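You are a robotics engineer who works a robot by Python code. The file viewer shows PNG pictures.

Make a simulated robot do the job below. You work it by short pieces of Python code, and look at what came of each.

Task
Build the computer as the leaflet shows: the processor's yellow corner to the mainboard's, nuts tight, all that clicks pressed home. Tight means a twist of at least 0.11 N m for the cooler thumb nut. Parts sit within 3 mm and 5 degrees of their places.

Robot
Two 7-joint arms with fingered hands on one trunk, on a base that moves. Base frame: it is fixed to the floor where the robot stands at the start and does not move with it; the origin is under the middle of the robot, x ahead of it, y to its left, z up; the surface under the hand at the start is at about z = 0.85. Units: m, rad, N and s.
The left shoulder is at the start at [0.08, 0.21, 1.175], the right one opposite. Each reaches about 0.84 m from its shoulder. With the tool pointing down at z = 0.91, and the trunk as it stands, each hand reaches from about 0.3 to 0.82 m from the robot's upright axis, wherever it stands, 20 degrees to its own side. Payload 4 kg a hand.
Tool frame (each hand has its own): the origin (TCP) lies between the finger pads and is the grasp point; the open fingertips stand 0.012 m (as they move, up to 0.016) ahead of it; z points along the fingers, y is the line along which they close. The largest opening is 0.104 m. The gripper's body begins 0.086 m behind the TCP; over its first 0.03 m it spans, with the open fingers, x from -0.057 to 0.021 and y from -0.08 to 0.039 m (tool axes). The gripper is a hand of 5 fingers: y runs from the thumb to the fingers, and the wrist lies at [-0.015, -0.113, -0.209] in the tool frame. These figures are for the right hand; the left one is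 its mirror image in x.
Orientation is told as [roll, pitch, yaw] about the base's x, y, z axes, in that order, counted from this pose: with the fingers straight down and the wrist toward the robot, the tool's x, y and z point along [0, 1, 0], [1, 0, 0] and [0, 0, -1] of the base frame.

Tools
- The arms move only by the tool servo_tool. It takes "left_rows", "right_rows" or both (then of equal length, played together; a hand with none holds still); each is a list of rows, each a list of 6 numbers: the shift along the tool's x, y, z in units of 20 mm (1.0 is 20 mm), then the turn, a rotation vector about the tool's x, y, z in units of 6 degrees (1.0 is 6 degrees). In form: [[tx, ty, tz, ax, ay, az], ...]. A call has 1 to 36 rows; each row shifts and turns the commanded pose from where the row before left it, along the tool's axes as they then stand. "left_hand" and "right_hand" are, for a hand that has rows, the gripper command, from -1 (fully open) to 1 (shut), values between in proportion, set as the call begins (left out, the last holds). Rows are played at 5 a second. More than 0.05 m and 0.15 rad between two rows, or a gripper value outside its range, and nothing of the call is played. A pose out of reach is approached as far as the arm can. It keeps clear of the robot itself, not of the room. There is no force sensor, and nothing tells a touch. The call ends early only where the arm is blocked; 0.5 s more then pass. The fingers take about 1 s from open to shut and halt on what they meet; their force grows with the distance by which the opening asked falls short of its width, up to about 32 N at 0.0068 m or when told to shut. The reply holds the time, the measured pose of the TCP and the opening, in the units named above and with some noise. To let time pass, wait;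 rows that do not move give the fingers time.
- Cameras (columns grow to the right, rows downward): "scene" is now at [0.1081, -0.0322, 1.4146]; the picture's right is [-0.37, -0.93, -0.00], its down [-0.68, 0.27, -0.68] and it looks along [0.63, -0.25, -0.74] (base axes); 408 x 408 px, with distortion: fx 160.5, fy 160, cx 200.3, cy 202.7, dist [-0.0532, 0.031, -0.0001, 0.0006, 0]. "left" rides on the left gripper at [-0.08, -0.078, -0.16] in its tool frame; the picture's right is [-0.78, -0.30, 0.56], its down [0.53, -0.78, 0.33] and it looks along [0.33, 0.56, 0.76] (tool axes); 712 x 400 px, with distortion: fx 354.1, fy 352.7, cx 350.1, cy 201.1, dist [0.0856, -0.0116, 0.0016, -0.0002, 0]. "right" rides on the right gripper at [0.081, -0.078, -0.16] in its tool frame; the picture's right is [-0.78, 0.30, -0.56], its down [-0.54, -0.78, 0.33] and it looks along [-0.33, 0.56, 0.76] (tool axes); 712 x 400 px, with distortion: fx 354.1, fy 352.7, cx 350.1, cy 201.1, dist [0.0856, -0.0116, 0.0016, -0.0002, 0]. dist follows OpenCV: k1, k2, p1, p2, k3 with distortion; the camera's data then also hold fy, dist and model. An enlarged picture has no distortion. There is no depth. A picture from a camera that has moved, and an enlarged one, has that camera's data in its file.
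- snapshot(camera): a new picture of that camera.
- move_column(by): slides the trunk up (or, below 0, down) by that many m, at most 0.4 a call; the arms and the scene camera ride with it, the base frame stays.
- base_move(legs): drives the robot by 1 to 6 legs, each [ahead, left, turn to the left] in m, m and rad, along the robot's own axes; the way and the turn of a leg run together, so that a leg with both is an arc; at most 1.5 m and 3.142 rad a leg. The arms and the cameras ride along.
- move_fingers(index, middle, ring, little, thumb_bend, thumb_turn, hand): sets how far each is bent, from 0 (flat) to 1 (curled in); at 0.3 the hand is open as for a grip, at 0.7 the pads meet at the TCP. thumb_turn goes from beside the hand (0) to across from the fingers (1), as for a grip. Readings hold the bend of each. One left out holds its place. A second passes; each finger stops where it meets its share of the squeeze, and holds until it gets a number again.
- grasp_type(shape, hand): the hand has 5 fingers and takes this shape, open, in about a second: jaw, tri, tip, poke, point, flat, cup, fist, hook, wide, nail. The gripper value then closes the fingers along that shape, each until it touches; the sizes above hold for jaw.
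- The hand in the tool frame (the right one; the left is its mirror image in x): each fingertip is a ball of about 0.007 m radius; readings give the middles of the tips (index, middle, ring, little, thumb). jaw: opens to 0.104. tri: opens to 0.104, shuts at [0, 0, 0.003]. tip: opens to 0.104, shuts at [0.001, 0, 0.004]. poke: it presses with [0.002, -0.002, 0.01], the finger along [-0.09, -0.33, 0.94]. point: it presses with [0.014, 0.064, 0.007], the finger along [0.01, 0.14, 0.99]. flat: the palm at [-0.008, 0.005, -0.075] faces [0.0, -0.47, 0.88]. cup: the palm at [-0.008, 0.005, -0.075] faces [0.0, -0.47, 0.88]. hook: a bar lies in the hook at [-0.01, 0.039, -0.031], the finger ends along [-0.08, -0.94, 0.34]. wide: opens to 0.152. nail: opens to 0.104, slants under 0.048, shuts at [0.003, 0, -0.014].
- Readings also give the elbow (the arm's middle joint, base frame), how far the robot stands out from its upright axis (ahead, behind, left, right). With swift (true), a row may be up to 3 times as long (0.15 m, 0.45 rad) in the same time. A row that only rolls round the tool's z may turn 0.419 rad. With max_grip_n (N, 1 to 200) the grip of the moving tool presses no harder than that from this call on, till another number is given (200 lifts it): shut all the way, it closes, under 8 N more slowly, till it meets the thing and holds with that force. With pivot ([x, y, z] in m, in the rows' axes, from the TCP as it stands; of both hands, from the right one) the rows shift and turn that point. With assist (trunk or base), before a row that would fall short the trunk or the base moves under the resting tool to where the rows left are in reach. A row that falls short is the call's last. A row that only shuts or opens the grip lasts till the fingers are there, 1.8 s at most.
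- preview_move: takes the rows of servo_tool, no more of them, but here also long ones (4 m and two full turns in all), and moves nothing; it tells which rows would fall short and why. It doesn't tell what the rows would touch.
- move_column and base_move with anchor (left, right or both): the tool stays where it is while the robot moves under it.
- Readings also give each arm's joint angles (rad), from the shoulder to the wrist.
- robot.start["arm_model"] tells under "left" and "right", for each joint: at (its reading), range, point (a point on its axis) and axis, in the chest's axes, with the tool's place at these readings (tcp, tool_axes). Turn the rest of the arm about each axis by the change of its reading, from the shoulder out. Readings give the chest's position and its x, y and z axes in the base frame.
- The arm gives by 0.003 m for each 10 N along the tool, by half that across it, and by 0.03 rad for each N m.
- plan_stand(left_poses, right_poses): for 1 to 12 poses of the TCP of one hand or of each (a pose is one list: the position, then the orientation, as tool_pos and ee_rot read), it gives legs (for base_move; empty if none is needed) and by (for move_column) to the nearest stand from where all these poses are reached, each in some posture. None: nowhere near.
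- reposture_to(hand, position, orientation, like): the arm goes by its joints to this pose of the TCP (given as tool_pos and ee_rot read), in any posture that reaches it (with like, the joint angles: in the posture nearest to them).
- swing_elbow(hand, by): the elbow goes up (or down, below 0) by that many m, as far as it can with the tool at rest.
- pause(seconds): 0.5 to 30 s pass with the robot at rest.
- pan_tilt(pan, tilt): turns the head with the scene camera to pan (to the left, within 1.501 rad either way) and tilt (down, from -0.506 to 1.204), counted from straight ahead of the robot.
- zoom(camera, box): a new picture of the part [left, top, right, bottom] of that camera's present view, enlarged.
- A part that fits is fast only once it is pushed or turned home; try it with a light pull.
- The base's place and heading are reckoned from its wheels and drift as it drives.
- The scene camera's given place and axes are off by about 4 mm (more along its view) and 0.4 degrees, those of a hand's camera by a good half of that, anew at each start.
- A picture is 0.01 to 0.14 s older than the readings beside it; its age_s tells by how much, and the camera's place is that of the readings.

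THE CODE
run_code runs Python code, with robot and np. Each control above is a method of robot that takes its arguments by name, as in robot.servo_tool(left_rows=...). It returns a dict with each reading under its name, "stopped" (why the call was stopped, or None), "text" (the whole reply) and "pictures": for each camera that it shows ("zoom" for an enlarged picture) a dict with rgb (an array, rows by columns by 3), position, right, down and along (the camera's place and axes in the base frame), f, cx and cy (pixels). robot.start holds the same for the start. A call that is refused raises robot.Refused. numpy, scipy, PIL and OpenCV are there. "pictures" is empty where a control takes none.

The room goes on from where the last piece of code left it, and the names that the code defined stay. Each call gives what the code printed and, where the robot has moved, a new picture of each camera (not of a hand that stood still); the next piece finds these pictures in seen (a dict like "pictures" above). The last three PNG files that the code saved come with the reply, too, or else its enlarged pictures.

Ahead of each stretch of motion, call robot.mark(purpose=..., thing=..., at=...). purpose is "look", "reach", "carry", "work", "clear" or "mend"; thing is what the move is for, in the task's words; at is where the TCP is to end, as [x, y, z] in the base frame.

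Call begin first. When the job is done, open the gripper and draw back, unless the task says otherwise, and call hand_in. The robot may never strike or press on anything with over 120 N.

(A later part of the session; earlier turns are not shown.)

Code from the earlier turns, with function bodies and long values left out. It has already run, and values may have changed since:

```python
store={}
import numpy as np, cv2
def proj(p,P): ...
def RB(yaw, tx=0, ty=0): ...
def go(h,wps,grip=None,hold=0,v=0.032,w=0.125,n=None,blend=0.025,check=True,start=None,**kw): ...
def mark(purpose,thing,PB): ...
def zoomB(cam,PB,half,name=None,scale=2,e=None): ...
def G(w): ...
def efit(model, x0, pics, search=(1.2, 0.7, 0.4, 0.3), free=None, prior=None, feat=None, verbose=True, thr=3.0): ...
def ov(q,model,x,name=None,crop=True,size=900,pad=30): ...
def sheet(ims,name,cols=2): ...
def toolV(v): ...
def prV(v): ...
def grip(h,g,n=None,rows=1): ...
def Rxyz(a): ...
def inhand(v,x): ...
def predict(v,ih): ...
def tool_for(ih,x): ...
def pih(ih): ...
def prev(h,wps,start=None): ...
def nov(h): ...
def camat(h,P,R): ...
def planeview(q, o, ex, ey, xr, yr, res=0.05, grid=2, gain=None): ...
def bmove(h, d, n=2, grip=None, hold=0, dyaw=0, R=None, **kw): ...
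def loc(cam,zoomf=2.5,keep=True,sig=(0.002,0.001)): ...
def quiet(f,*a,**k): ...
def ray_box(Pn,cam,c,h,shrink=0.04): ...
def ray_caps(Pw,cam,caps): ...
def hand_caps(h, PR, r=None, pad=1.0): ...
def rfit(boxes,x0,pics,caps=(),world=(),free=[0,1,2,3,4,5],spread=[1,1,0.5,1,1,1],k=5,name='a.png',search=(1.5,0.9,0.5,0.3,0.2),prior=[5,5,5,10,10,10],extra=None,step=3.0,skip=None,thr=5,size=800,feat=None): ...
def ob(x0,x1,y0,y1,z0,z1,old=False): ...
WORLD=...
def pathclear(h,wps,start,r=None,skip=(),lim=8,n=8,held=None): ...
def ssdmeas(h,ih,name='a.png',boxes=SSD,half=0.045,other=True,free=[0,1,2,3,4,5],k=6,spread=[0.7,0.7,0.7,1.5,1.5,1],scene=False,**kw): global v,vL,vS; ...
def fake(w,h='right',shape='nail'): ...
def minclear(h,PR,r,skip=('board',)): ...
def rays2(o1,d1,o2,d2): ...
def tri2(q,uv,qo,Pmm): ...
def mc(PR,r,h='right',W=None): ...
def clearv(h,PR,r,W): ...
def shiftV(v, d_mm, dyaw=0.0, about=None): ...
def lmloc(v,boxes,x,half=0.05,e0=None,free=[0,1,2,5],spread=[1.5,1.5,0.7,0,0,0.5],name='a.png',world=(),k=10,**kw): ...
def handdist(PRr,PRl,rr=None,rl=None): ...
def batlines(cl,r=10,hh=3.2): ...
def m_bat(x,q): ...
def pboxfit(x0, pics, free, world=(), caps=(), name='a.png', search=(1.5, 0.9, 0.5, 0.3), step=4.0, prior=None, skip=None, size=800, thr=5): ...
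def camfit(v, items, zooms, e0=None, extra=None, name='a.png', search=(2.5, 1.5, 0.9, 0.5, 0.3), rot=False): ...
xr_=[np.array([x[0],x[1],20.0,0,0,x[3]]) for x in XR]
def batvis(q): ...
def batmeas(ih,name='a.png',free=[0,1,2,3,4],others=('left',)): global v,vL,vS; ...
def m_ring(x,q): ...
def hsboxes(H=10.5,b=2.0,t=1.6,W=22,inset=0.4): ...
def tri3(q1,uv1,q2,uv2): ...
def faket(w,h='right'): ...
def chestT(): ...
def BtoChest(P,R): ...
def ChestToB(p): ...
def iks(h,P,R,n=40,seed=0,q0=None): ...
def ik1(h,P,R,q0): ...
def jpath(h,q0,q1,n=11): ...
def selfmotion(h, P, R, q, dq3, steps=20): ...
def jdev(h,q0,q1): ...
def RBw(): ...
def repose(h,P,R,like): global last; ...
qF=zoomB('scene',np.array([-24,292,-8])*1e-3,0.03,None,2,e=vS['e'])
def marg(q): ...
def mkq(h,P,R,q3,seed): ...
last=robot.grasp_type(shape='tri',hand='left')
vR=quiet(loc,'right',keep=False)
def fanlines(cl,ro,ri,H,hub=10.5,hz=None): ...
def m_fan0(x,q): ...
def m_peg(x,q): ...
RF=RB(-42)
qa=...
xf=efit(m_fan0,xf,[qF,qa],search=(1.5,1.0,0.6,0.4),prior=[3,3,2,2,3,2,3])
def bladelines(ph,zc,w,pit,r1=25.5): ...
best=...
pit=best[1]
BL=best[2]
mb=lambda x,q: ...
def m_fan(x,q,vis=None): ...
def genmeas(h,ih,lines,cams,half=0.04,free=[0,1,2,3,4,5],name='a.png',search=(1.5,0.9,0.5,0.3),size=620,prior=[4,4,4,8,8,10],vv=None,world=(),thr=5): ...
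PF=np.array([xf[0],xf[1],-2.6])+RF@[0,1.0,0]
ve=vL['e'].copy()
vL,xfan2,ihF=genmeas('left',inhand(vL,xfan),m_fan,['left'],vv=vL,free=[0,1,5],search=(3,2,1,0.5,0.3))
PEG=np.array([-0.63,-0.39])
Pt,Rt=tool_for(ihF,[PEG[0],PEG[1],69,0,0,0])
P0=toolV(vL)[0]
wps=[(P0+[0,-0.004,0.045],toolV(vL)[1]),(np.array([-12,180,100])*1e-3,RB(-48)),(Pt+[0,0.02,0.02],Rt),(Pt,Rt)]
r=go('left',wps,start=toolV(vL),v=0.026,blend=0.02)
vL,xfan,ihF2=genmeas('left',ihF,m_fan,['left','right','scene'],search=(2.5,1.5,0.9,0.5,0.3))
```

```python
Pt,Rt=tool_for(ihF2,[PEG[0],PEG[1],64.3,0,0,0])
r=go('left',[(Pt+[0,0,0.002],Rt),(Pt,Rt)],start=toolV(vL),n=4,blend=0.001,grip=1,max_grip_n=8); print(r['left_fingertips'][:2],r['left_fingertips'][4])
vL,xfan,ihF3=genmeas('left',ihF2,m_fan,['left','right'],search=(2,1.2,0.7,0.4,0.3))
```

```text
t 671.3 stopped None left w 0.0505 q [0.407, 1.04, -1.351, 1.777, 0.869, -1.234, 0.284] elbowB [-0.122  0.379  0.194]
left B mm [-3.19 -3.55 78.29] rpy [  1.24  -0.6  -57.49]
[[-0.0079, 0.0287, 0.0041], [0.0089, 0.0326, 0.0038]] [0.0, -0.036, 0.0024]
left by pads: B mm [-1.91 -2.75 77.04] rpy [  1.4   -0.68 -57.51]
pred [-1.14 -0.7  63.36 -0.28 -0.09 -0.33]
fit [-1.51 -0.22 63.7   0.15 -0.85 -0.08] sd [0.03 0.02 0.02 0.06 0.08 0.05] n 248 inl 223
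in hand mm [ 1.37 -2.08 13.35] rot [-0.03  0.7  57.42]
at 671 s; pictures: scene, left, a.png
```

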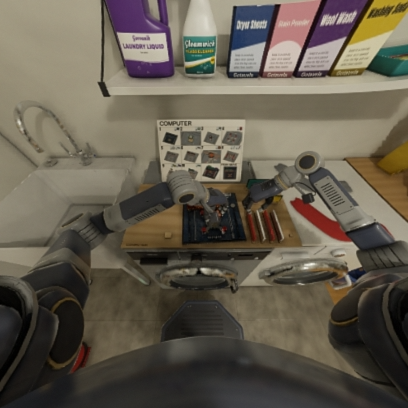

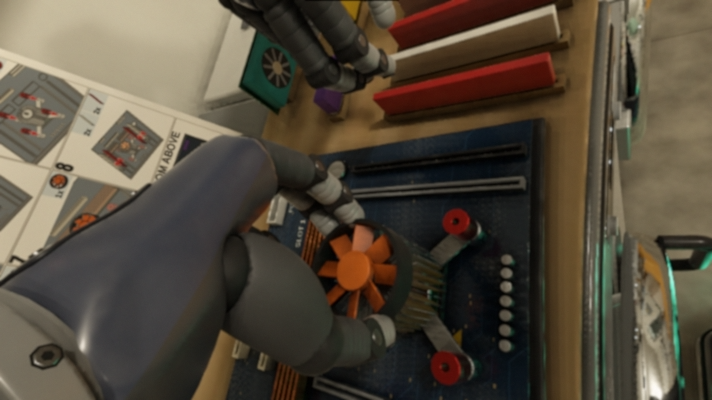

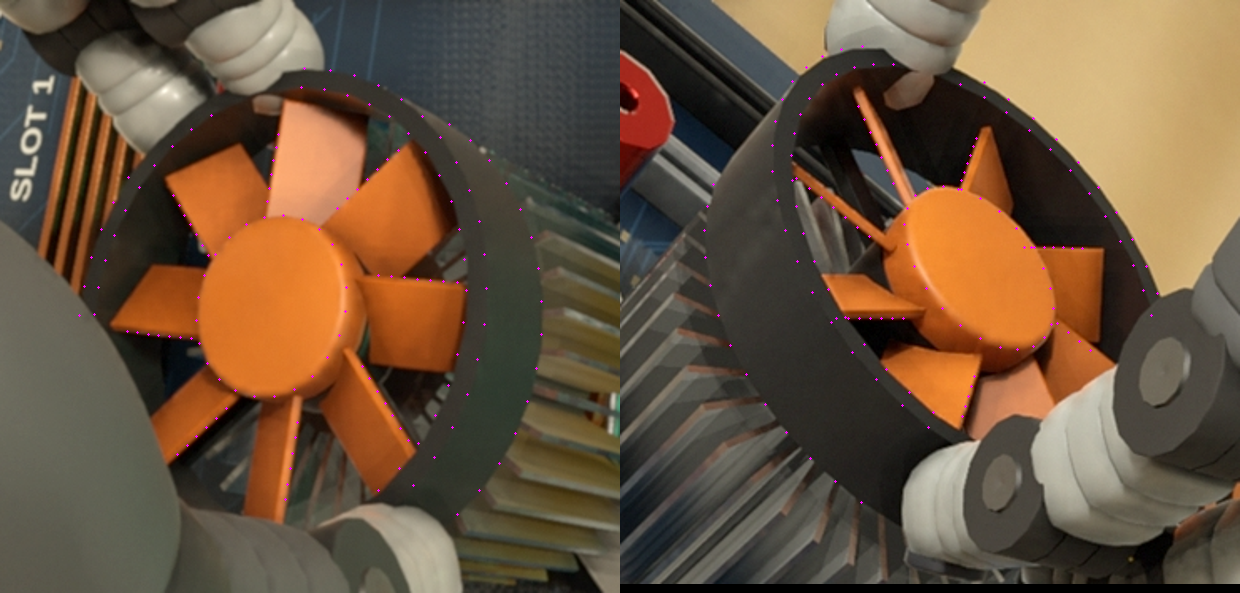

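```python
Rv_=toolV(vL)[1]; P0=toolV(vL)[0]
r=go('left',[(P0+np.array([0.85,-0.15,-0.8])*1e-3,Rv_),(P0+np.array([0.85,-0.15,-7.0])*1e-3,Rv_)],start=toolV(vL),n=6,blend=0.0005); print(r['left_fingertips'][:2],r['left_fingertips'][4])
vL,xfan,ihF4=genmeas('left',ihF3,m_fan,['left','right'],search=(2,1.2,0.7,0.4,0.3))
```

```text
t 673.0 stopped None left w 0.0505 q [0.415, 1.038, -1.374, 1.77, 0.866, -1.211, 0.283] elbowB [-0.125  0.382  0.19 ]
left B mm [-1.31 -2.91 70.9 ] rpy [  1.26  -0.66 -57.41]
[[-0.0079, 0.0296, 0.0042], [0.0089, 0.0326, 0.0038]] [0.0, -0.036, 0.0024]
left by pads: B mm [-0.82 -2.19 70.33] rpy [  1.36  -0.67 -57.51]
pred [-0.44  0.34 56.99  0.14 -0.81 -0.08]
fit [-0.66 -0.13 56.87 -0.46 -0.1   0.33] sd [0.02 0.02 0.02 0.05 0.07 0.05] n 256 inl 241
in hand mm [ 0.92 -1.81 13.47] rot [-0.61  1.41 57.83]
at 673 s; pictures: scene, left, a.png
```

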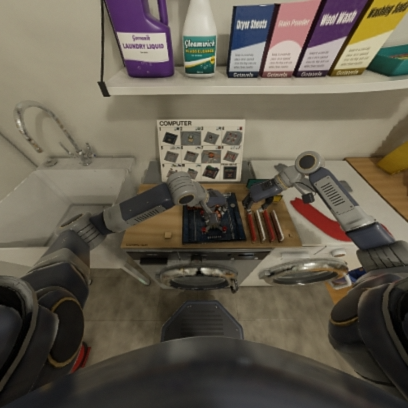

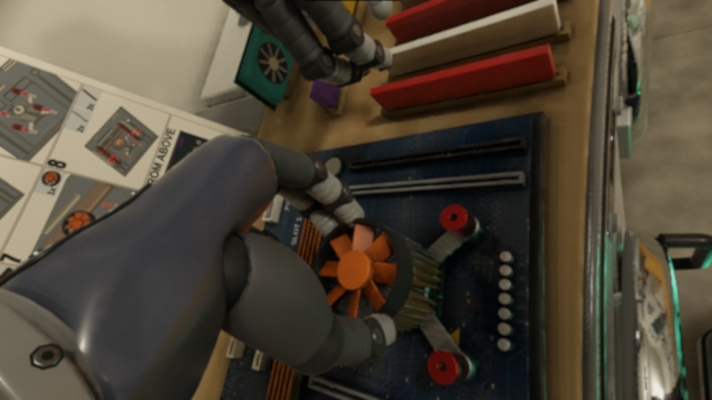

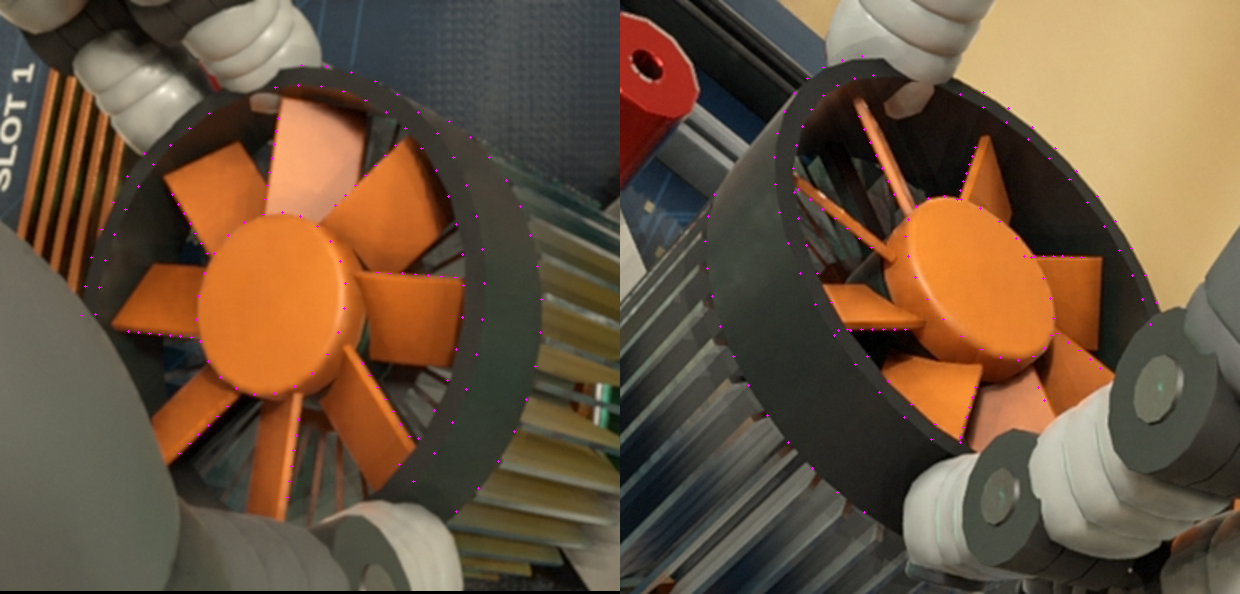

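```python
mark('work','fan',np.array([-0.8,-2.2,66])*1e-3)
Rv_=toolV(vL)[1]; z0=toolV(vL)[0][2]*1e3
r=bmove('left',[0,0,-6.5],n=5,R=Rv_,grip=1,max_grip_n=13); print(r['left_fingertips'][:2],r['left_fingertips'][4],'cmd z',z0-6.5)
vL=quiet(loc,'left',keep=False)
vL,xfan,ihF5=genmeas('left',inhand(vL,[-0.63,-0.3,55.2,0,0,0.3]),m_fan,['left','right'],search=(2,1.2,0.7,0.4,0.3),vv=vL)
```

```text
t 674.2 stopped None left w 0.0494 q [0.417, 1.03, -1.377, 1.766, 0.857, -1.203, 0.279] elbowB [-0.122  0.385  0.186]
left B mm [-2.77 -1.21 67.49] rpy [  1.38  -0.81 -57.51]
[[-0.0092, 0.0299, 0.0039], [0.0079, 0.0327, 0.0042]] [-0.0001, -0.035, 0.003] cmd z 63.83136086611644
left by pads: B mm [-1.18 -2.39 67.72] rpy [  1.48  -0.82 -57.48]
pred [-0.63 -0.3  55.2  -0.    0.    0.3 ]
fit [-0.82 -0.49 54.9   0.01  0.3  -0.09] sd [0.03 0.02 0.02 0.06 0.08 0.05] n 255 inl 234
in hand mm [ 1.   -1.59 12.82] rot [-0.1   1.99 57.37]
at 674 s; pictures: scene, a.png
```

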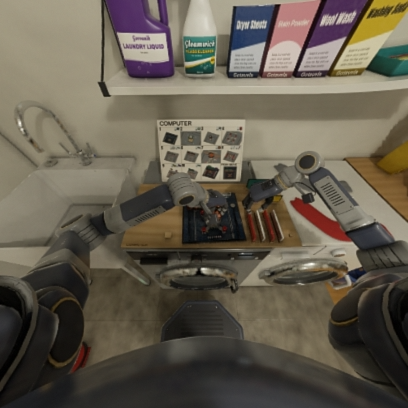

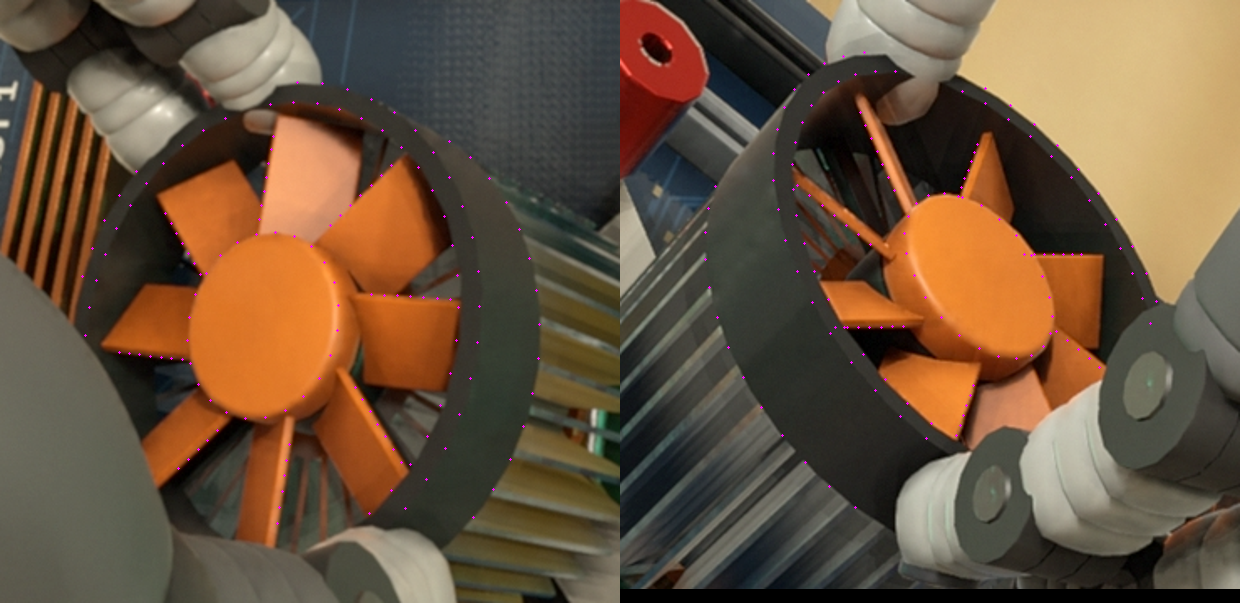

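```python
z0=63.83
r=bmove('left',[0,0,7.2],n=4,R=Rv_,grip=1,max_grip_n=9); print(r['left_fingertips'][:2],r['left_fingertips'][4],'cmd z',z0+7.2)
vL=quiet(loc,'left',keep=False)
vL,xfan,ihF5=genmeas('left',inhand(vL,[-0.7,-0.4,55.6,0,0,0]),m_fan,['left','right'],search=(2,1.2,0.7,0.4,0.3),vv=vL)
```

```text
t 675.2 stopped None left w 0.0495 q [0.414, 1.035, -1.372, 1.768, 0.864, -1.213, 0.281] elbowB [-0.124  0.381  0.191]
left B mm [-1.75 -2.18 69.32] rpy [  1.17  -0.48 -57.45]
[[-0.0092, 0.0299, 0.0039], [0.0079, 0.0327, 0.0042]] [-0.0001, -0.035, 0.003] cmd z 71.03
left by pads: B mm [-0.88 -2.42 68.69] rpy [  1.38  -0.5  -57.56]
pred [-0.7 -0.4 55.6  0.   0.   0. ]
fit [-0.8  -0.43 54.91  0.03  0.3  -0.1 ] sd [0.03 0.02 0.02 0.06 0.08 0.05] n 250 inl 227
in hand mm [ 0.8  -1.75 13.79] rot [-0.29  1.73 57.46]
at 675 s; pictures: scene, a.png
```

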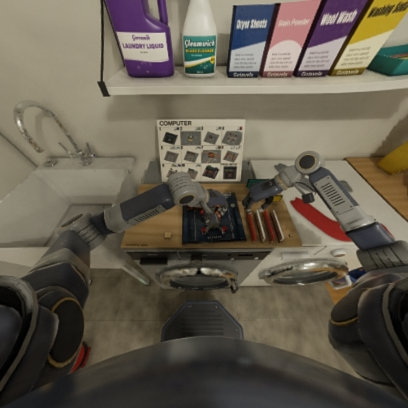

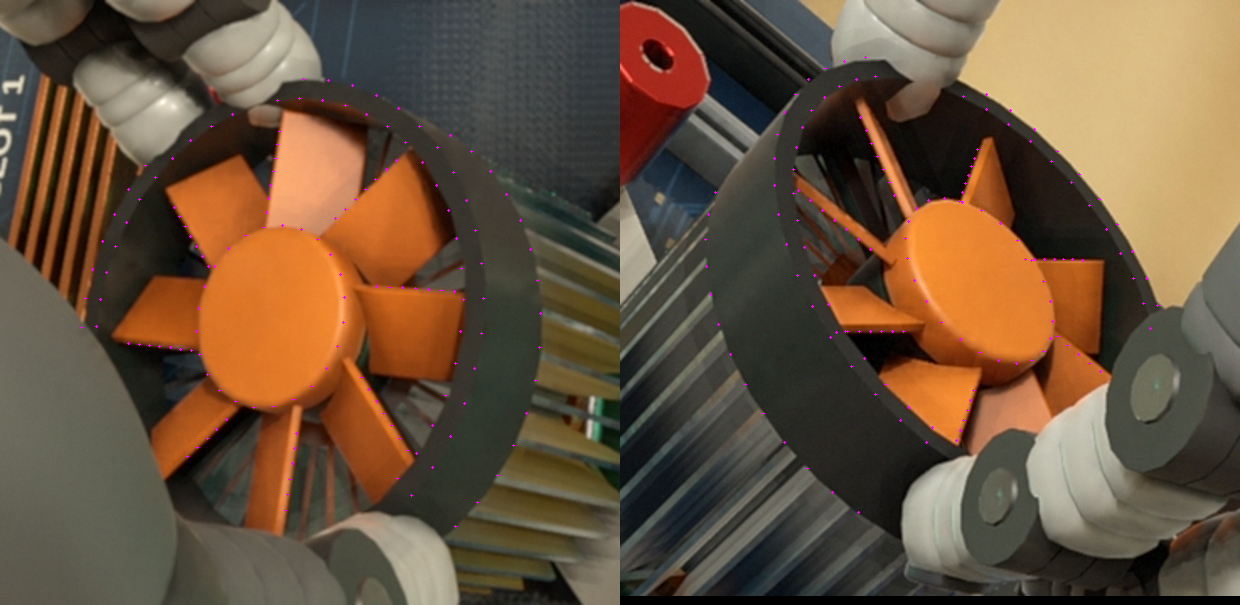

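```python
r=bmove('left',[0,0,1.3],n=1,R=Rv_); print('cmd z',z0+8.5)
vL=quiet(loc,'left',keep=False)
vL,xfan,ihF5=genmeas('left',inhand(vL,[-0.7,-0.4,55.3,0,0,0]),m_fan,['left','right'],search=(1.5,1.0,0.7,0.4,0.3),vv=vL,name=None)
```

```text
t 675.7 stopped None left w 0.0494 q [0.414, 1.035, -1.37, 1.77, 0.864, -1.216, 0.283] elbowB [-0.125  0.38   0.191]
left B mm [-2.06 -1.79 70.16] rpy [  1.27  -0.48 -57.52]
cmd z 72.33
left by pads: B mm [-0.82 -2.41 69.32] rpy [  1.33  -0.5  -57.54]
pred [-0.7 -0.4 55.3  0.   0.   0. ]
fit [-0.75 -0.44 54.94 -0.02  0.28 -0.07] sd [0.03 0.02 0.02 0.06 0.08 0.05] n 249 inl 232
in hand mm [ 0.78 -1.75 14.39] rot [-0.32  1.68 57.47]
at 676 s; pictures: scene, 4496_zoom.png, 4498_zoom.png, 4500_zoom.png
```

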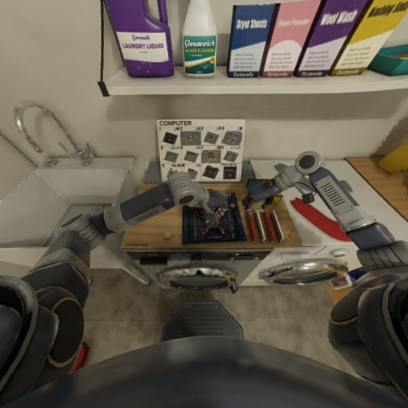

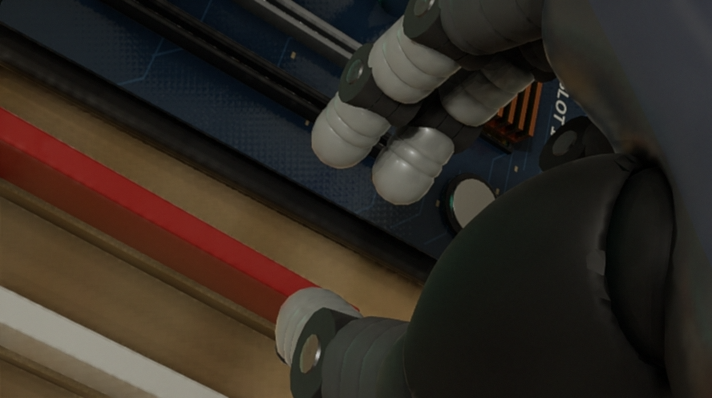

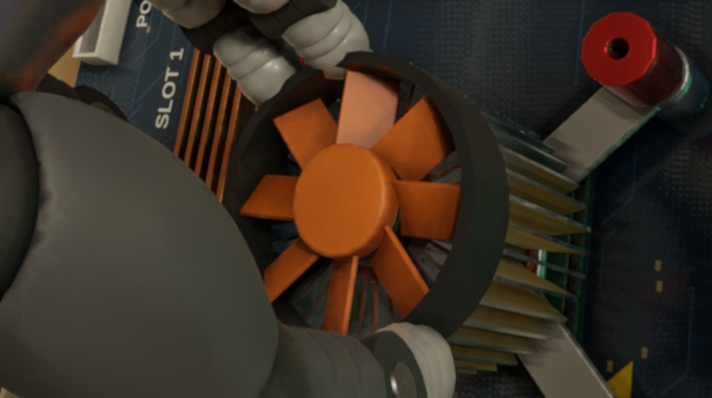

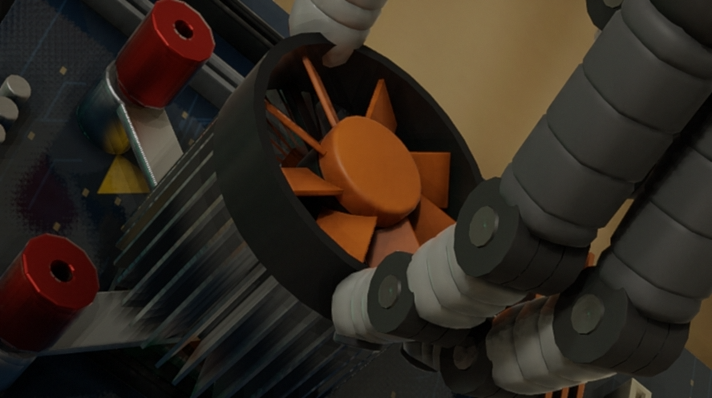

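```python
WORLD['cooler']=[np.array([-0.6,-0.4,34.5]),np.array([29.4,29.4,34.5]),0,'cyl']
TG=np.array([[66,74,8],[-66,74,8],[66,98,8],[-66,98,8],[66,-98,8],[-66,-98,8],[-66,98,45],[124,77,12],[124,-17,12],[160,75,12],[160,44,12],[158,-45,12],[158,-95,12],[124,105,75],[160,90,60]],float)
def viewcheck(P,R,r):
    q=camat('left',np.array(P)*1e-3,R); q=dict(vL['full'],**{k:q[k] for k in ('position','right','down','along')}) if 'f' not in q else q
    uv=proj(q,TG*1e-3); ins=(uv[:,0]>10)&(uv[:,0]<700)&(uv[:,1]>10)&(uv[:,1]<390)
    hid=ray_caps(TG,q['position']*1e3,hand_caps('left',(np.array(P)*1e-3,R),r,pad=3))
    return np.round(q['position']*1e3),''.join('.' if not i else ('h' if h_ else 'V') for i,h_ in zip(ins,hid))
qcur=np.array(last['left_joint angles'])
for P,yaw,tx in (([85,250,100],-88,-30),([100,250,100],-80,-20),([120,240,100],-80,-15),([110,240,90],-70,-15),([130,230,100],-75,-5),([150,240,90],-85,-15),([90,250,110],-65,-10),([140,250,90],-90,-20)):
    R=RB(yaw,tx); q=ik1('left',np.array(P)*1e-3,R,qcur); print(P,yaw,tx,viewcheck(P,R,faket(0.066,'left')),viewcheck(P,R,faket(0.02,'left'))[1],np.round(q,2),marg(q))
```

```text
[85, 250, 100] -88 -30 (array([ -1., 395., 200.]), 'VVVVVVVVVVVVVhh') VVVVVVVVVhhVVhh [ 0.93  1.05 -1.13  1.06  2.07 -1.53 -1.47] 0.48
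[100, 250, 100] -80 -20 (array([ -2., 362., 224.]), 'VVVVV.VVVVVVVVV') VVVVV.VVVVVVVVV [ 0.94  1.08 -1.16  1.2   1.9  -1.39 -1.25] 0.62
[120, 240, 100] -80 -15 (array([ 20., 341., 234.]), 'VVVVV.VVVVVVVVV') VVVVV.VVVVVVVVV [ 0.84  1.14 -1.15  1.14  1.84 -1.38 -1.2 ] 0.63
[110, 240, 90] -70 -15 (array([ -6., 322., 224.]), 'VVV.V..VVVVVVVV') VVV.V..VVVVVVVV [ 0.96  1.07 -1.2   1.33  1.74 -1.23 -1.02] 0.77
[130, 230, 100] -75 -5 (array([ 29., 298., 253.]), 'V.VV...VVVVVVVV') V.VV...VVVVVVVV [ 0.78  1.2  -1.18  1.19  1.67 -1.34 -0.98] 0.66
[150, 240, 90] -85 -15 (array([ 60., 349., 224.]), 'V.VVV..VVVVVVVV') V.VVV..VVVVVVVV [ 0.69  1.2  -1.11  0.86  1.88 -1.46 -1.39] 0.55
[90, 250, 110] -65 -10 (array([-27., 311., 254.]), 'VVVV..VVVVVVVVV') VVVV..VVVVVVVVV [ 1.03  1.1  -1.21  1.49  1.63 -1.25 -0.8 ] 0.76
[140, 250, 90] -90 -20 (array([ 59., 378., 214.]), 'VVVVV..VVVVVVVV') VVVVV..VVVVVVVV [ 0.69  1.19 -1.1   0.77  1.97 -1.56 -1.53] 0.45
at 676 s; pictures: none, as the robot has not moved
```

```python
PL=np.array([88,252,100.]); RL=RB(-80,-25); print(viewcheck(PL,RL,faket(0.066,'left')))
mark('clear','fan',PL*1e-3)
r=bmove('left',[0,0,-2.5],n=2,R=Rv_,grip=G(0.066),hold=1)
P0=toolV(vL)[0]+[0,0,0.0005]
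wps=[(P0+[0,0.002,0.04],Rv_),(np.array([50,150,125])*1e-3,RB(-68,-12)),(PL*1e-3,RL)]
print(prev('left',wps,(P0,Rv_)))
r=go('left',wps,start=(P0,Rv_),v=0.028)
vL=loc('left',keep=False); prV(vL); v=loc('right',keep=False); vS=loc('scene',keep=False)
_,xfan,_=genmeas('left',inhand(vL,[-0.7,-0.4,54.9,0,0,0]),m_fan,['left','right','scene'],search=(1.0,0.7,0.4,0.3),vv=vL)
```

```text
(array([-15., 374., 212.]), 'VVVVVVVVVVVVVVh')
t 676.8 stopped None left w 0.0692 q [0.414, 1.037, -1.368, 1.768, 0.864, -1.213, 0.279] elbowB [-0.125  0.38   0.191]
left B mm [-1.73 -1.82 71.28] rpy [  1.29  -0.68 -57.42]
every row is in reach
t 680.6 stopped None left w 0.0693 q [0.976, 0.962, -1.03, 1.241, 1.841, -1.466, -1.271] elbowB [-0.225  0.475  0.166]
left B mm [ 86.43 253.93 102.4 ] rpy [  0.07 -24.78 -79.75]
left pads 16 rms 0.65 e [-0.12 -0.8   1.27 -0.69  0.35  1.19]
left by pads: B mm [ 87.85 253.39 102.19] rpy [  0.16 -24.77 -79.79]
right pads 11 rms 0.86 e [ 1.37  1.72 -0.21  1.77  2.49  1.25]
scene pads 37 rms 0.36 e [ 0.55 -0.04  0.43 -0.02 -0.68  1.15]
left by pads: B mm [ 87.85 253.39 102.19] rpy [  0.16 -24.77 -79.79]
pred [-0.7 -0.4 54.9  0.   0.   0. ]
fit [-0.58 -0.38 54.82  0.05  0.03 -0.2 ] sd [0.02 0.02 0.01 0.03 0.04 0.07] n 519 inl 471
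in hand mm [-132.4   192.69  140.71] rot [24.43  4.53 80.54]
at 681 s; pictures: scene, left, a.png
```

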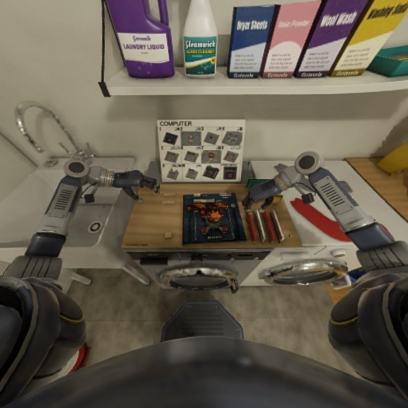

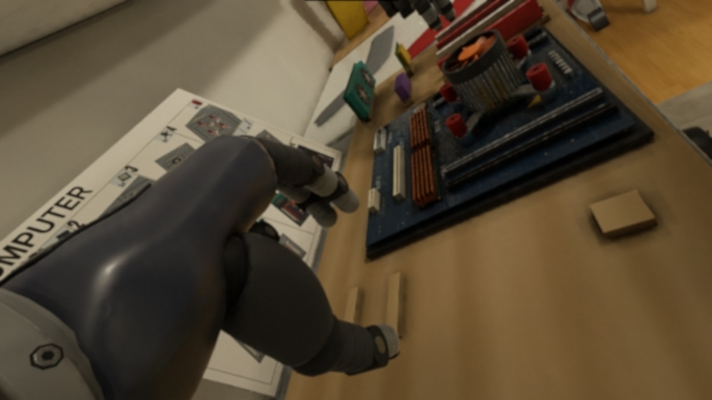

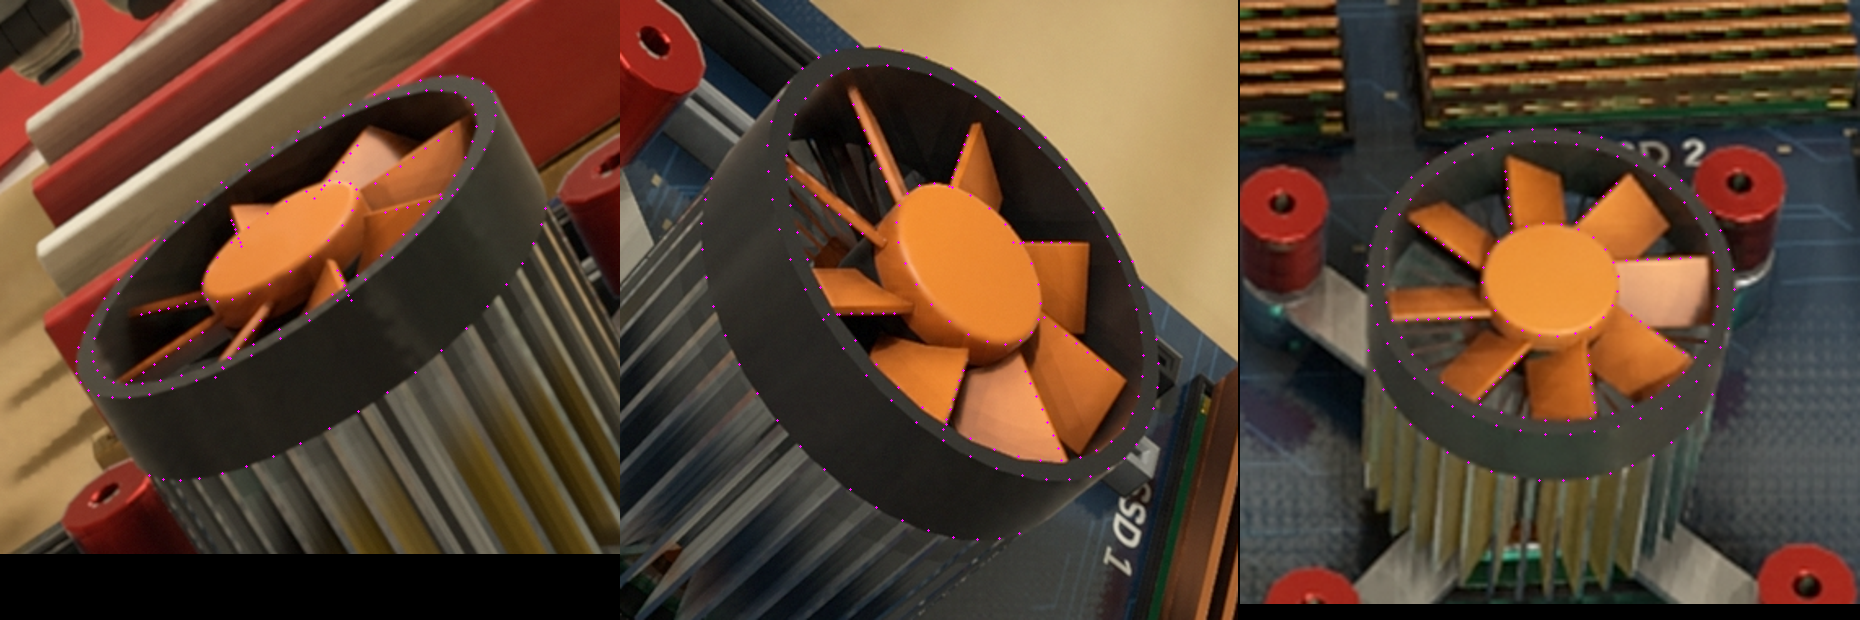

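```python
SR=[zoomB('scene',np.array([0,-86,5])*1e-3,0.06,None,2,e=vS['e'])]; SL=[zoomB('scene',np.array([0,86,5])*1e-3,0.06,None,2,e=vS['e'])]
Rn=[zoomB('right',np.array([-40,-86,5])*1e-3,0.035,None,2,e=v['e'])]; Ln=[zoomB('left',np.array([xx,86,5])*1e-3,0.035,None,2,e=vL['e']) for xx in (-35,35)]
capsR=hand_caps('right',toolV(v)); SLOT={}
for y0 in (-74,-98,74,98):
    pics=(store['R_slots'][1:]+SR+Rn) if y0<0 else (store['L_slots'][:2]+store['L_slots2'][:2]+SL+Ln)
    wl=[WORLD[k] for k in ('rs74','rs98','rs-74','rs-98') if k!='rs%d'%y0]
    SLOT[y0]=pboxfit(np.array([0,y0,7.1,0,138.8,7.0,7.1]),pics,free=[0,1,2,3,4,5],world=wl,name='a.png' if y0==-74 else None,search=(0.9,0.6,0.4,0.25),size=600,skip=lambda l:abs(l[:,2]+7.1).max()<0.01,thr=4)
q=store['R_slots'][2]; sheet([planeview(q,[-62,-74,7.0],[1,0,0],[0,1,0],(-10,10),(-6,6),res=0.025,grid=1,gain=2.0),planeview(store['R_slots'][1],[62,-74,7.0],[1,0,0],[0,1,0],(-10,10),(-6,6),res=0.025,grid=1,gain=2.0),planeview(SR[0],[-62,-74,7.0],[1,0,0],[0,1,0],(-10,10),(-6,6),res=0.025,grid=1,gain=2.0),planeview(store['R_slots'][1],[0,-74,7.0],[1,0,0],[0,1,0],(-20,20),(-12,12),res=0.05,grid=2,gain=2.0)],'b.png')
```

```text
fit [ -0.14 -73.94   7.02  -0.04 139.07   7.47   7.1 ] sd [0.03 0.02 0.04 0.02 0.05 0.02] n 200 inl 197
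fit [ -0.23 -97.92   6.8   -0.02 138.44   6.42   7.1 ] sd [0.03 0.02 0.06 0.02 0.06 0.02] n 184 inl 166
fit [ -0.05  73.88   6.93  -0.03 139.1    7.53   7.1 ] sd [0.02 0.02 0.02 0.02 0.04 0.02] n 309 inl 303
fit [ -0.01  97.42   6.74  -0.03 139.24   7.31   7.1 ] sd [0.02 0.03 0.03 0.02 0.04 0.02] n 293 inl 271
at 681 s; pictures: a.png, b.png
```

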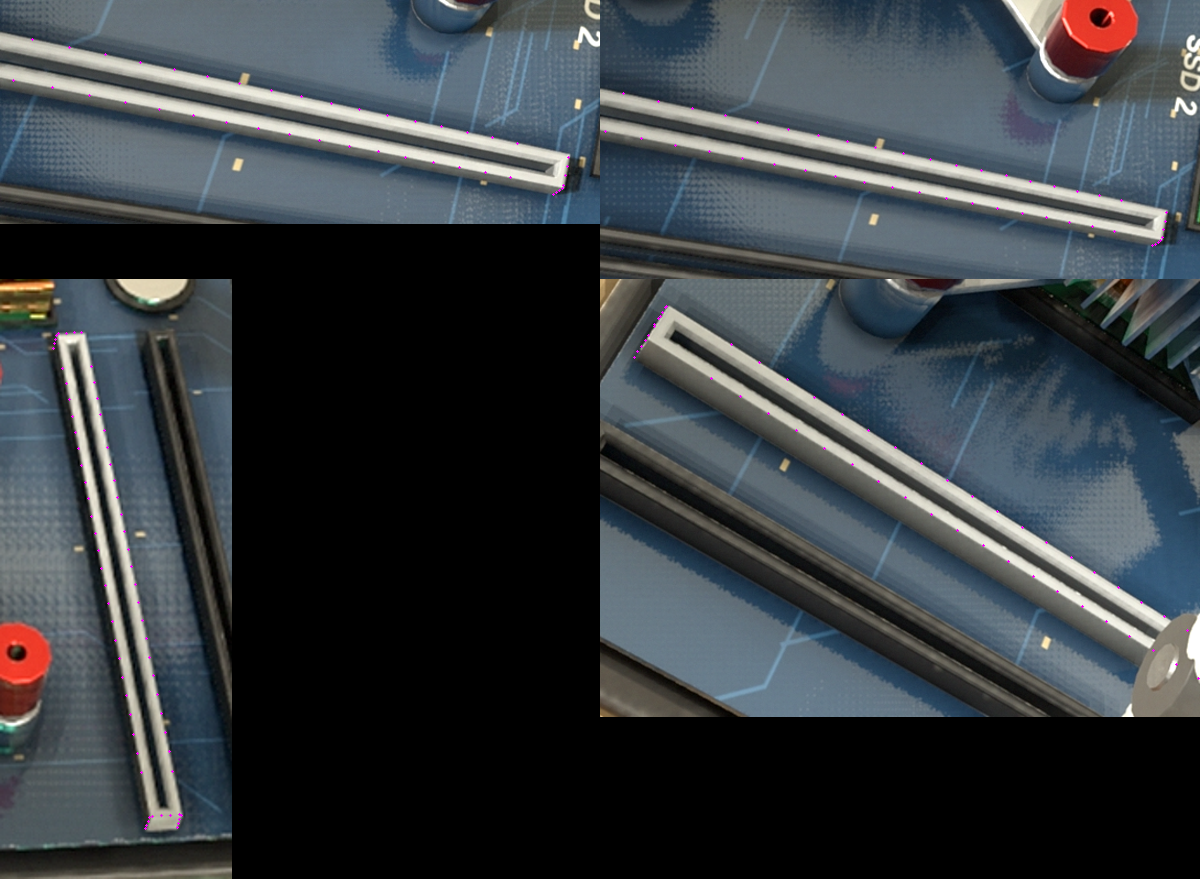

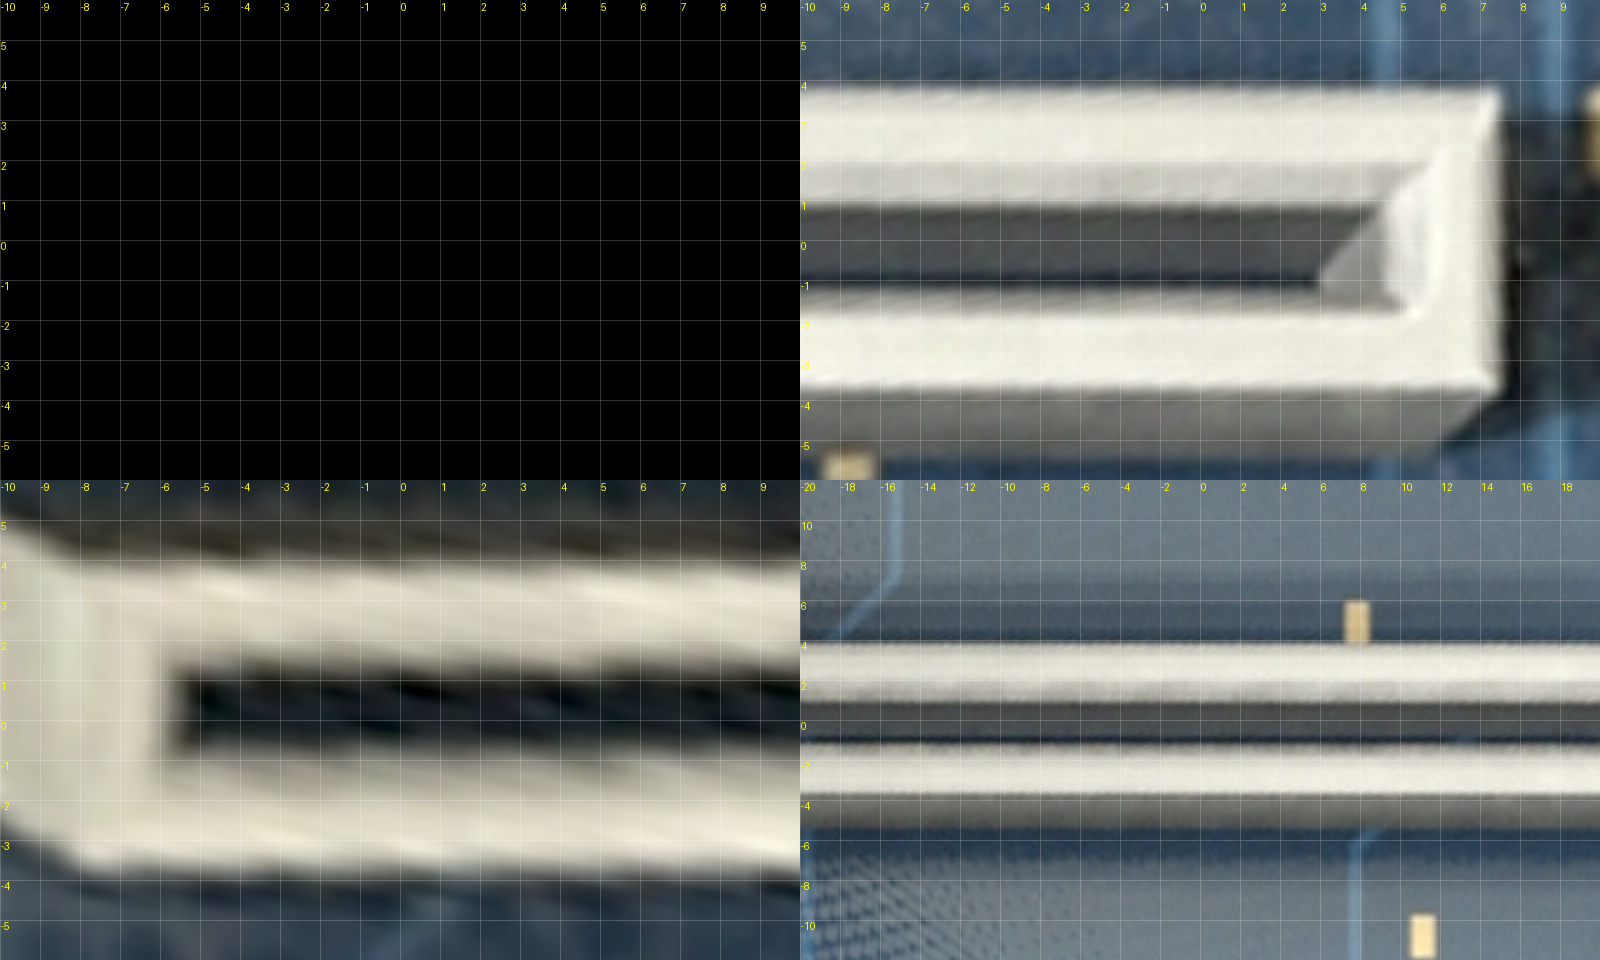

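```python
def fakeR(w):
    t=(w*1e3+15)/2
    return {'right_fingertips':(np.array([[9,t,3.5],[-9,t,3.3],[-25,-6,-58],[-37.4,-7.7,-64],[0,-t-1,2.5]])*1e-3).tolist(),'right_shape':'tri'}
for y0,nb in ((-74,None),(-74,-98),(-98,None),(-98,-74),(74,None),(74,98),(98,None),(98,74)):
    Wd={k:WORLD[k] for k in WORLD if k.startswith('nut') or k=='cooler'}
    if nb: Wd['nb']=ob(-66.3,66.3,nb-3.2,nb+3.2,7,33.5)
    out=[]
    for dx in (0,-10,-20,10,20):
        c=clearv('right',(np.array([dx,y0,33.5-6+3])*1e-3,RB(90)),fakeR(0.003),Wd); c2=clearv('right',(np.array([dx,y0,33.5-6+3])*1e-3,RB(90)),fakeR(0.011),Wd)
        out.append('%d: %.1f/%.1f %s'%(dx,c[0][0],c2[0][0],c[0][1][:4]+':'+c[0][2]))
    print(y0,nb,' | '.join(out))
```

```text
-74 None 0: -3.6/-6.6 cool:mid_prox | -10: -5.2/-8.3 cool:mid_prox | -20: -3.8/-6.8 cool:mid_prox | 10: 0.6/-2.1 cool:mid_prox | 20: 4.5/3.1 nut1:mid_mid
-74 -98 0: -3.6/-6.6 cool:mid_prox | -10: -5.2/-8.3 cool:mid_prox | -20: -3.8/-6.8 cool:mid_prox | 10: -3.0/-5.8 nb:th_tip | 20: -3.0/-5.8 nb:th_tip
-98 None 0: 19.8/16.7 cool:mid_prox | -10: 18.8/15.7 cool:mid_prox | -20: 19.7/16.5 cool:mid_prox | 10: 22.4/19.4 cool:mid_prox | 20: 20.2/18.6 nut1:mid_mid
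-98 -74 0: -2.0/-4.5 nb:idx_tip | -10: -2.0/-4.5 nb:idx_tip | -20: -2.0/-4.5 nb:idx_tip | 10: -2.0/-4.5 nb:idx_tip | 20: -2.0/-4.5 nb:idx_tip
74 None 0: 9.1/4.9 cool:th_prox | -10: 10.1/5.9 cool:th_prox | -20: 9.7/8.4 nut-:th_mid | 10: 10.0/5.8 cool:th_prox | 20: 9.7/8.4 nut1:th_mid
74 98 0: -2.0/-4.5 nb:idx_tip | -10: -2.0/-4.5 nb:idx_tip | -20: -2.0/-4.5 nb:idx_tip | 10: -2.0/-4.5 nb:idx_tip | 20: -2.0/-4.5 nb:idx_tip
98 None 0: 31.9/27.0 cool:th_prox | -10: 30.5/27.7 nut-:th_mid | -20: 24.9/22.9 nut-:th_mid | 10: 30.5/27.7 nut1:th_mid | 20: 24.9/22.9 nut1:th_mid
98 74 0: -3.0/-5.8 nb:th_tip | -10: -3.0/-5.8 nb:th_tip | -20: -3.0/-5.8 nb:th_tip | 10: -3.0/-5.8 nb:th_tip | 20: -3.0/-5.8 nb:th_tip
at 681 s; pictures: none, as the robot has not moved
```

```python
RAMB=[((0,0,-13.15),(66.3,3.2,13.15))]
def ramfit(i,x0,free=[0,1,2,3,5],name='a.png',vv=None,cams=('right','scene')):
    VV={'right':vv or v,'scene':vS,'left':vL}
    pics=[zoomB(c,np.array(x0[:3])*1e-3-[0,0,0.012],0.065,None,2,e=VV[c]['e']) for c in cams]
    caps=hand_caps('right',toolV(VV['right'])); wl=[(WORLD[k][0],np.array([66,5,WORLD[k][1][2]])) for k in WORLD if k.startswith('ram') and k[3]!='h' and k!='ram%d'%i]
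    return rfit(RAMB,x0,pics,caps,wl,free=free,spread=[0.6,0.6,0.4,1,0.2,0.2],k=5,name=name,step=5,size=700)
xr1=ramfit(1,xr_[0])
Rr=RB(90+xr1[5]); Pg=xr1[:3]+Rxyz([0,0,xr1[5]])@[18,0.4,-7+3.2]
mark('reach','memory stick',Pg*1e-3); print(np.round(Pg,2))
r=go('right',[((Pg+[0,0,30])*1e-3,Rr),(Pg*1e-3,Rr)],start=toolV(v),grip=G(0.020),v=0.016,blend=0.012); print(r['right_fingertips'])
v=loc('right',keep=False); prV(v); vS=quiet(loc,'scene',keep=False)
xr1=ramfit(1,xr1); ih=inhand(v,xr1); pih(ih)
```

```text
fit [ -17.53 -156.08   19.94    0.13    0.     -2.87] sd [0.05 0.03 0.06 0.09 0.03] inl 165 of 162
[   0.47 -156.58   16.14]
t 682.4 stopped None right w 0.0196 q [0.997, 0.962, -1.311, 1.456, 1.538, -1.494, -1.227] elbowB [-0.274 -0.367  0.175]
right B mm [  -2.46 -156.12   16.45] rpy [-0.03 -0.05 87.18]
[[0.008, 0.017, 0.0042], [-0.0087, 0.0169, 0.0042], [-0.0258, -0.0071, -0.0559], [-0.0364, -0.0077, -0.0622], [-0.0003, -0.018, 0.003]]
right pads 5 rms 0.71 e [-0.01  1.54 -0.07  2.17  2.52  1.01]
right by pads: B mm [   1.1  -156.96   16.22] rpy [-0.1  -0.1  87.16]
fit [ -17.66 -156.11   20.18    0.43    0.     -2.93] sd [0.05 0.03 0.06 0.11 0.05] inl 137 of 141
in hand mm [18.77 -0.08 -4.  ] rot [  0.33   0.1  -90.09]
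at 682 s; pictures: scene, right, a.png
```

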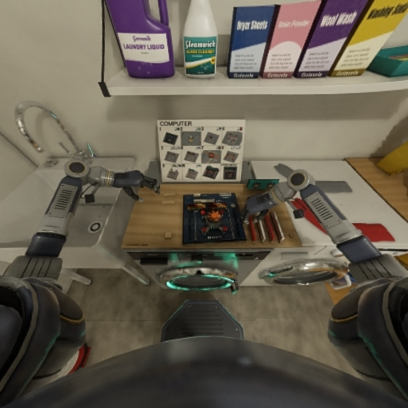

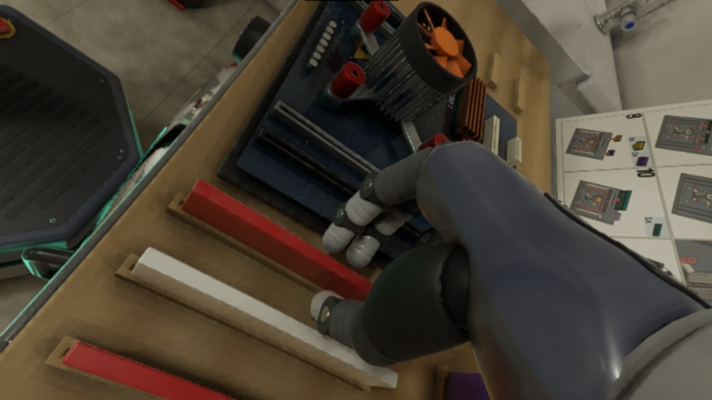

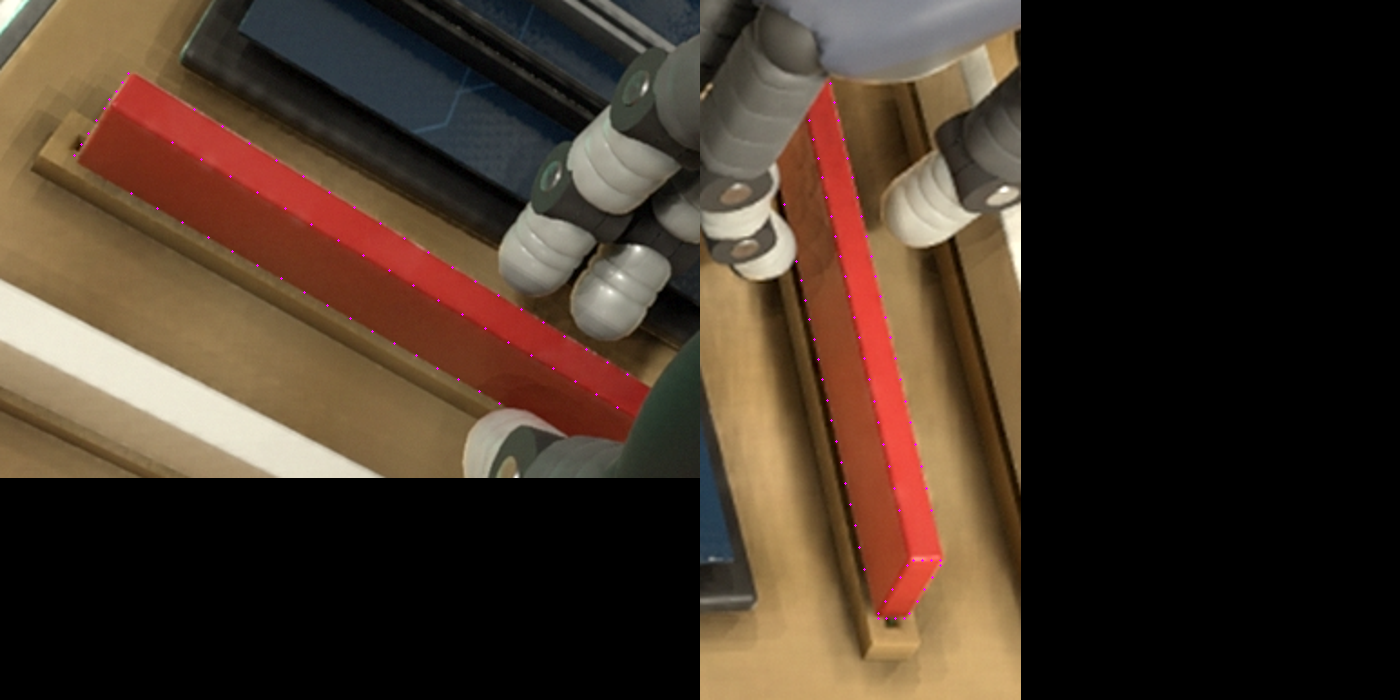

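```python
r=grip('right',1,14); print(r['right_fingertips'][:2],r['right_fingertips'][4])
mark('carry','memory stick',(Pg+[0,0,32])*1e-3)
r=bmove('right',[0,0,32],n=6,R=toolV(v)[1]); print(r['right_fingertips'][:2],r['right_fingertips'][4])
v,xr,ihR=ssdmeas('right',ih,boxes=RAMB,half=0.065,step=5,spread=[0.7,1,0.7,3,1,1],scene=True,other=False,size=700,search=(2.5,1.5,0.9,0.5,0.3))
Rx=Rxyz(xr[3:]); q=zoomB('right',(xr[:3]+Rx@[-50,0,-25])*1e-3,0.025,None,2,e=v['e']); q2=zoomB('scene',(xr[:3]+Rx@[-66,0,-20])*1e-3,0.02,None,2,e=vS['e'])
sheet([planeview(q,xr[:3]+Rx@[0,-0.8,0],Rx[:,0],Rx[:,2],(-72,-32),(-38,-14),res=0.05,grid=2,gain=2.0),planeview(q2,xr[:3]+Rx@[-66.4,0,0],-Rx[:,1],Rx[:,2],(-10,10),(-38,-14),res=0.05,grid=2,gain=2.0)],'b.png')
```

```text
t 683.9 stopped None right w 0.0013 q [0.997, 0.963, -1.311, 1.456, 1.538, -1.494, -1.227] elbowB [-0.274 -0.367  0.175]
right B mm [  -2.54 -156.14   16.67] rpy [-0.04 -0.05 87.2 ]
   tips [0.0089, 0.01, 0.0043] [-0.0095, 0.0094, 0.0037] [0.0001, -0.007, 0.0019]
[[0.0089, 0.01, 0.0043], [-0.0095, 0.0094, 0.0037]] [0.0001, -0.007, 0.0019]
t 686.1 stopped None right w 0.0013 q [0.993, 1.025, -1.279, 1.496, 1.59, -1.527, -1.168] elbowB [-0.269 -0.373  0.189]
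right B mm [  -2.12 -154.77   46.47] rpy [ 0.01 -0.03 87.15]
[[0.0092, 0.0091, 0.0037], [-0.0095, 0.0094, 0.0037]] [0.0001, -0.007, 0.0019]
right by pads: B mm [   0.75 -157.17   47.91] rpy [-0.17 -0.13 87.18]
pred [ -18.01 -156.33   51.85    0.46   -0.08   -2.9 ]
fit [ -17.3  -154.85   51.52   -1.29    0.25   -4.11] sd [0.05 0.03 0.07 0.12 0.12 0.06] inl 126 of 126
in hand mm [18.13  1.43 -3.66] rot [ -1.42   0.42 -91.29]
at 686 s; pictures: scene, right, a.png, b.png
```

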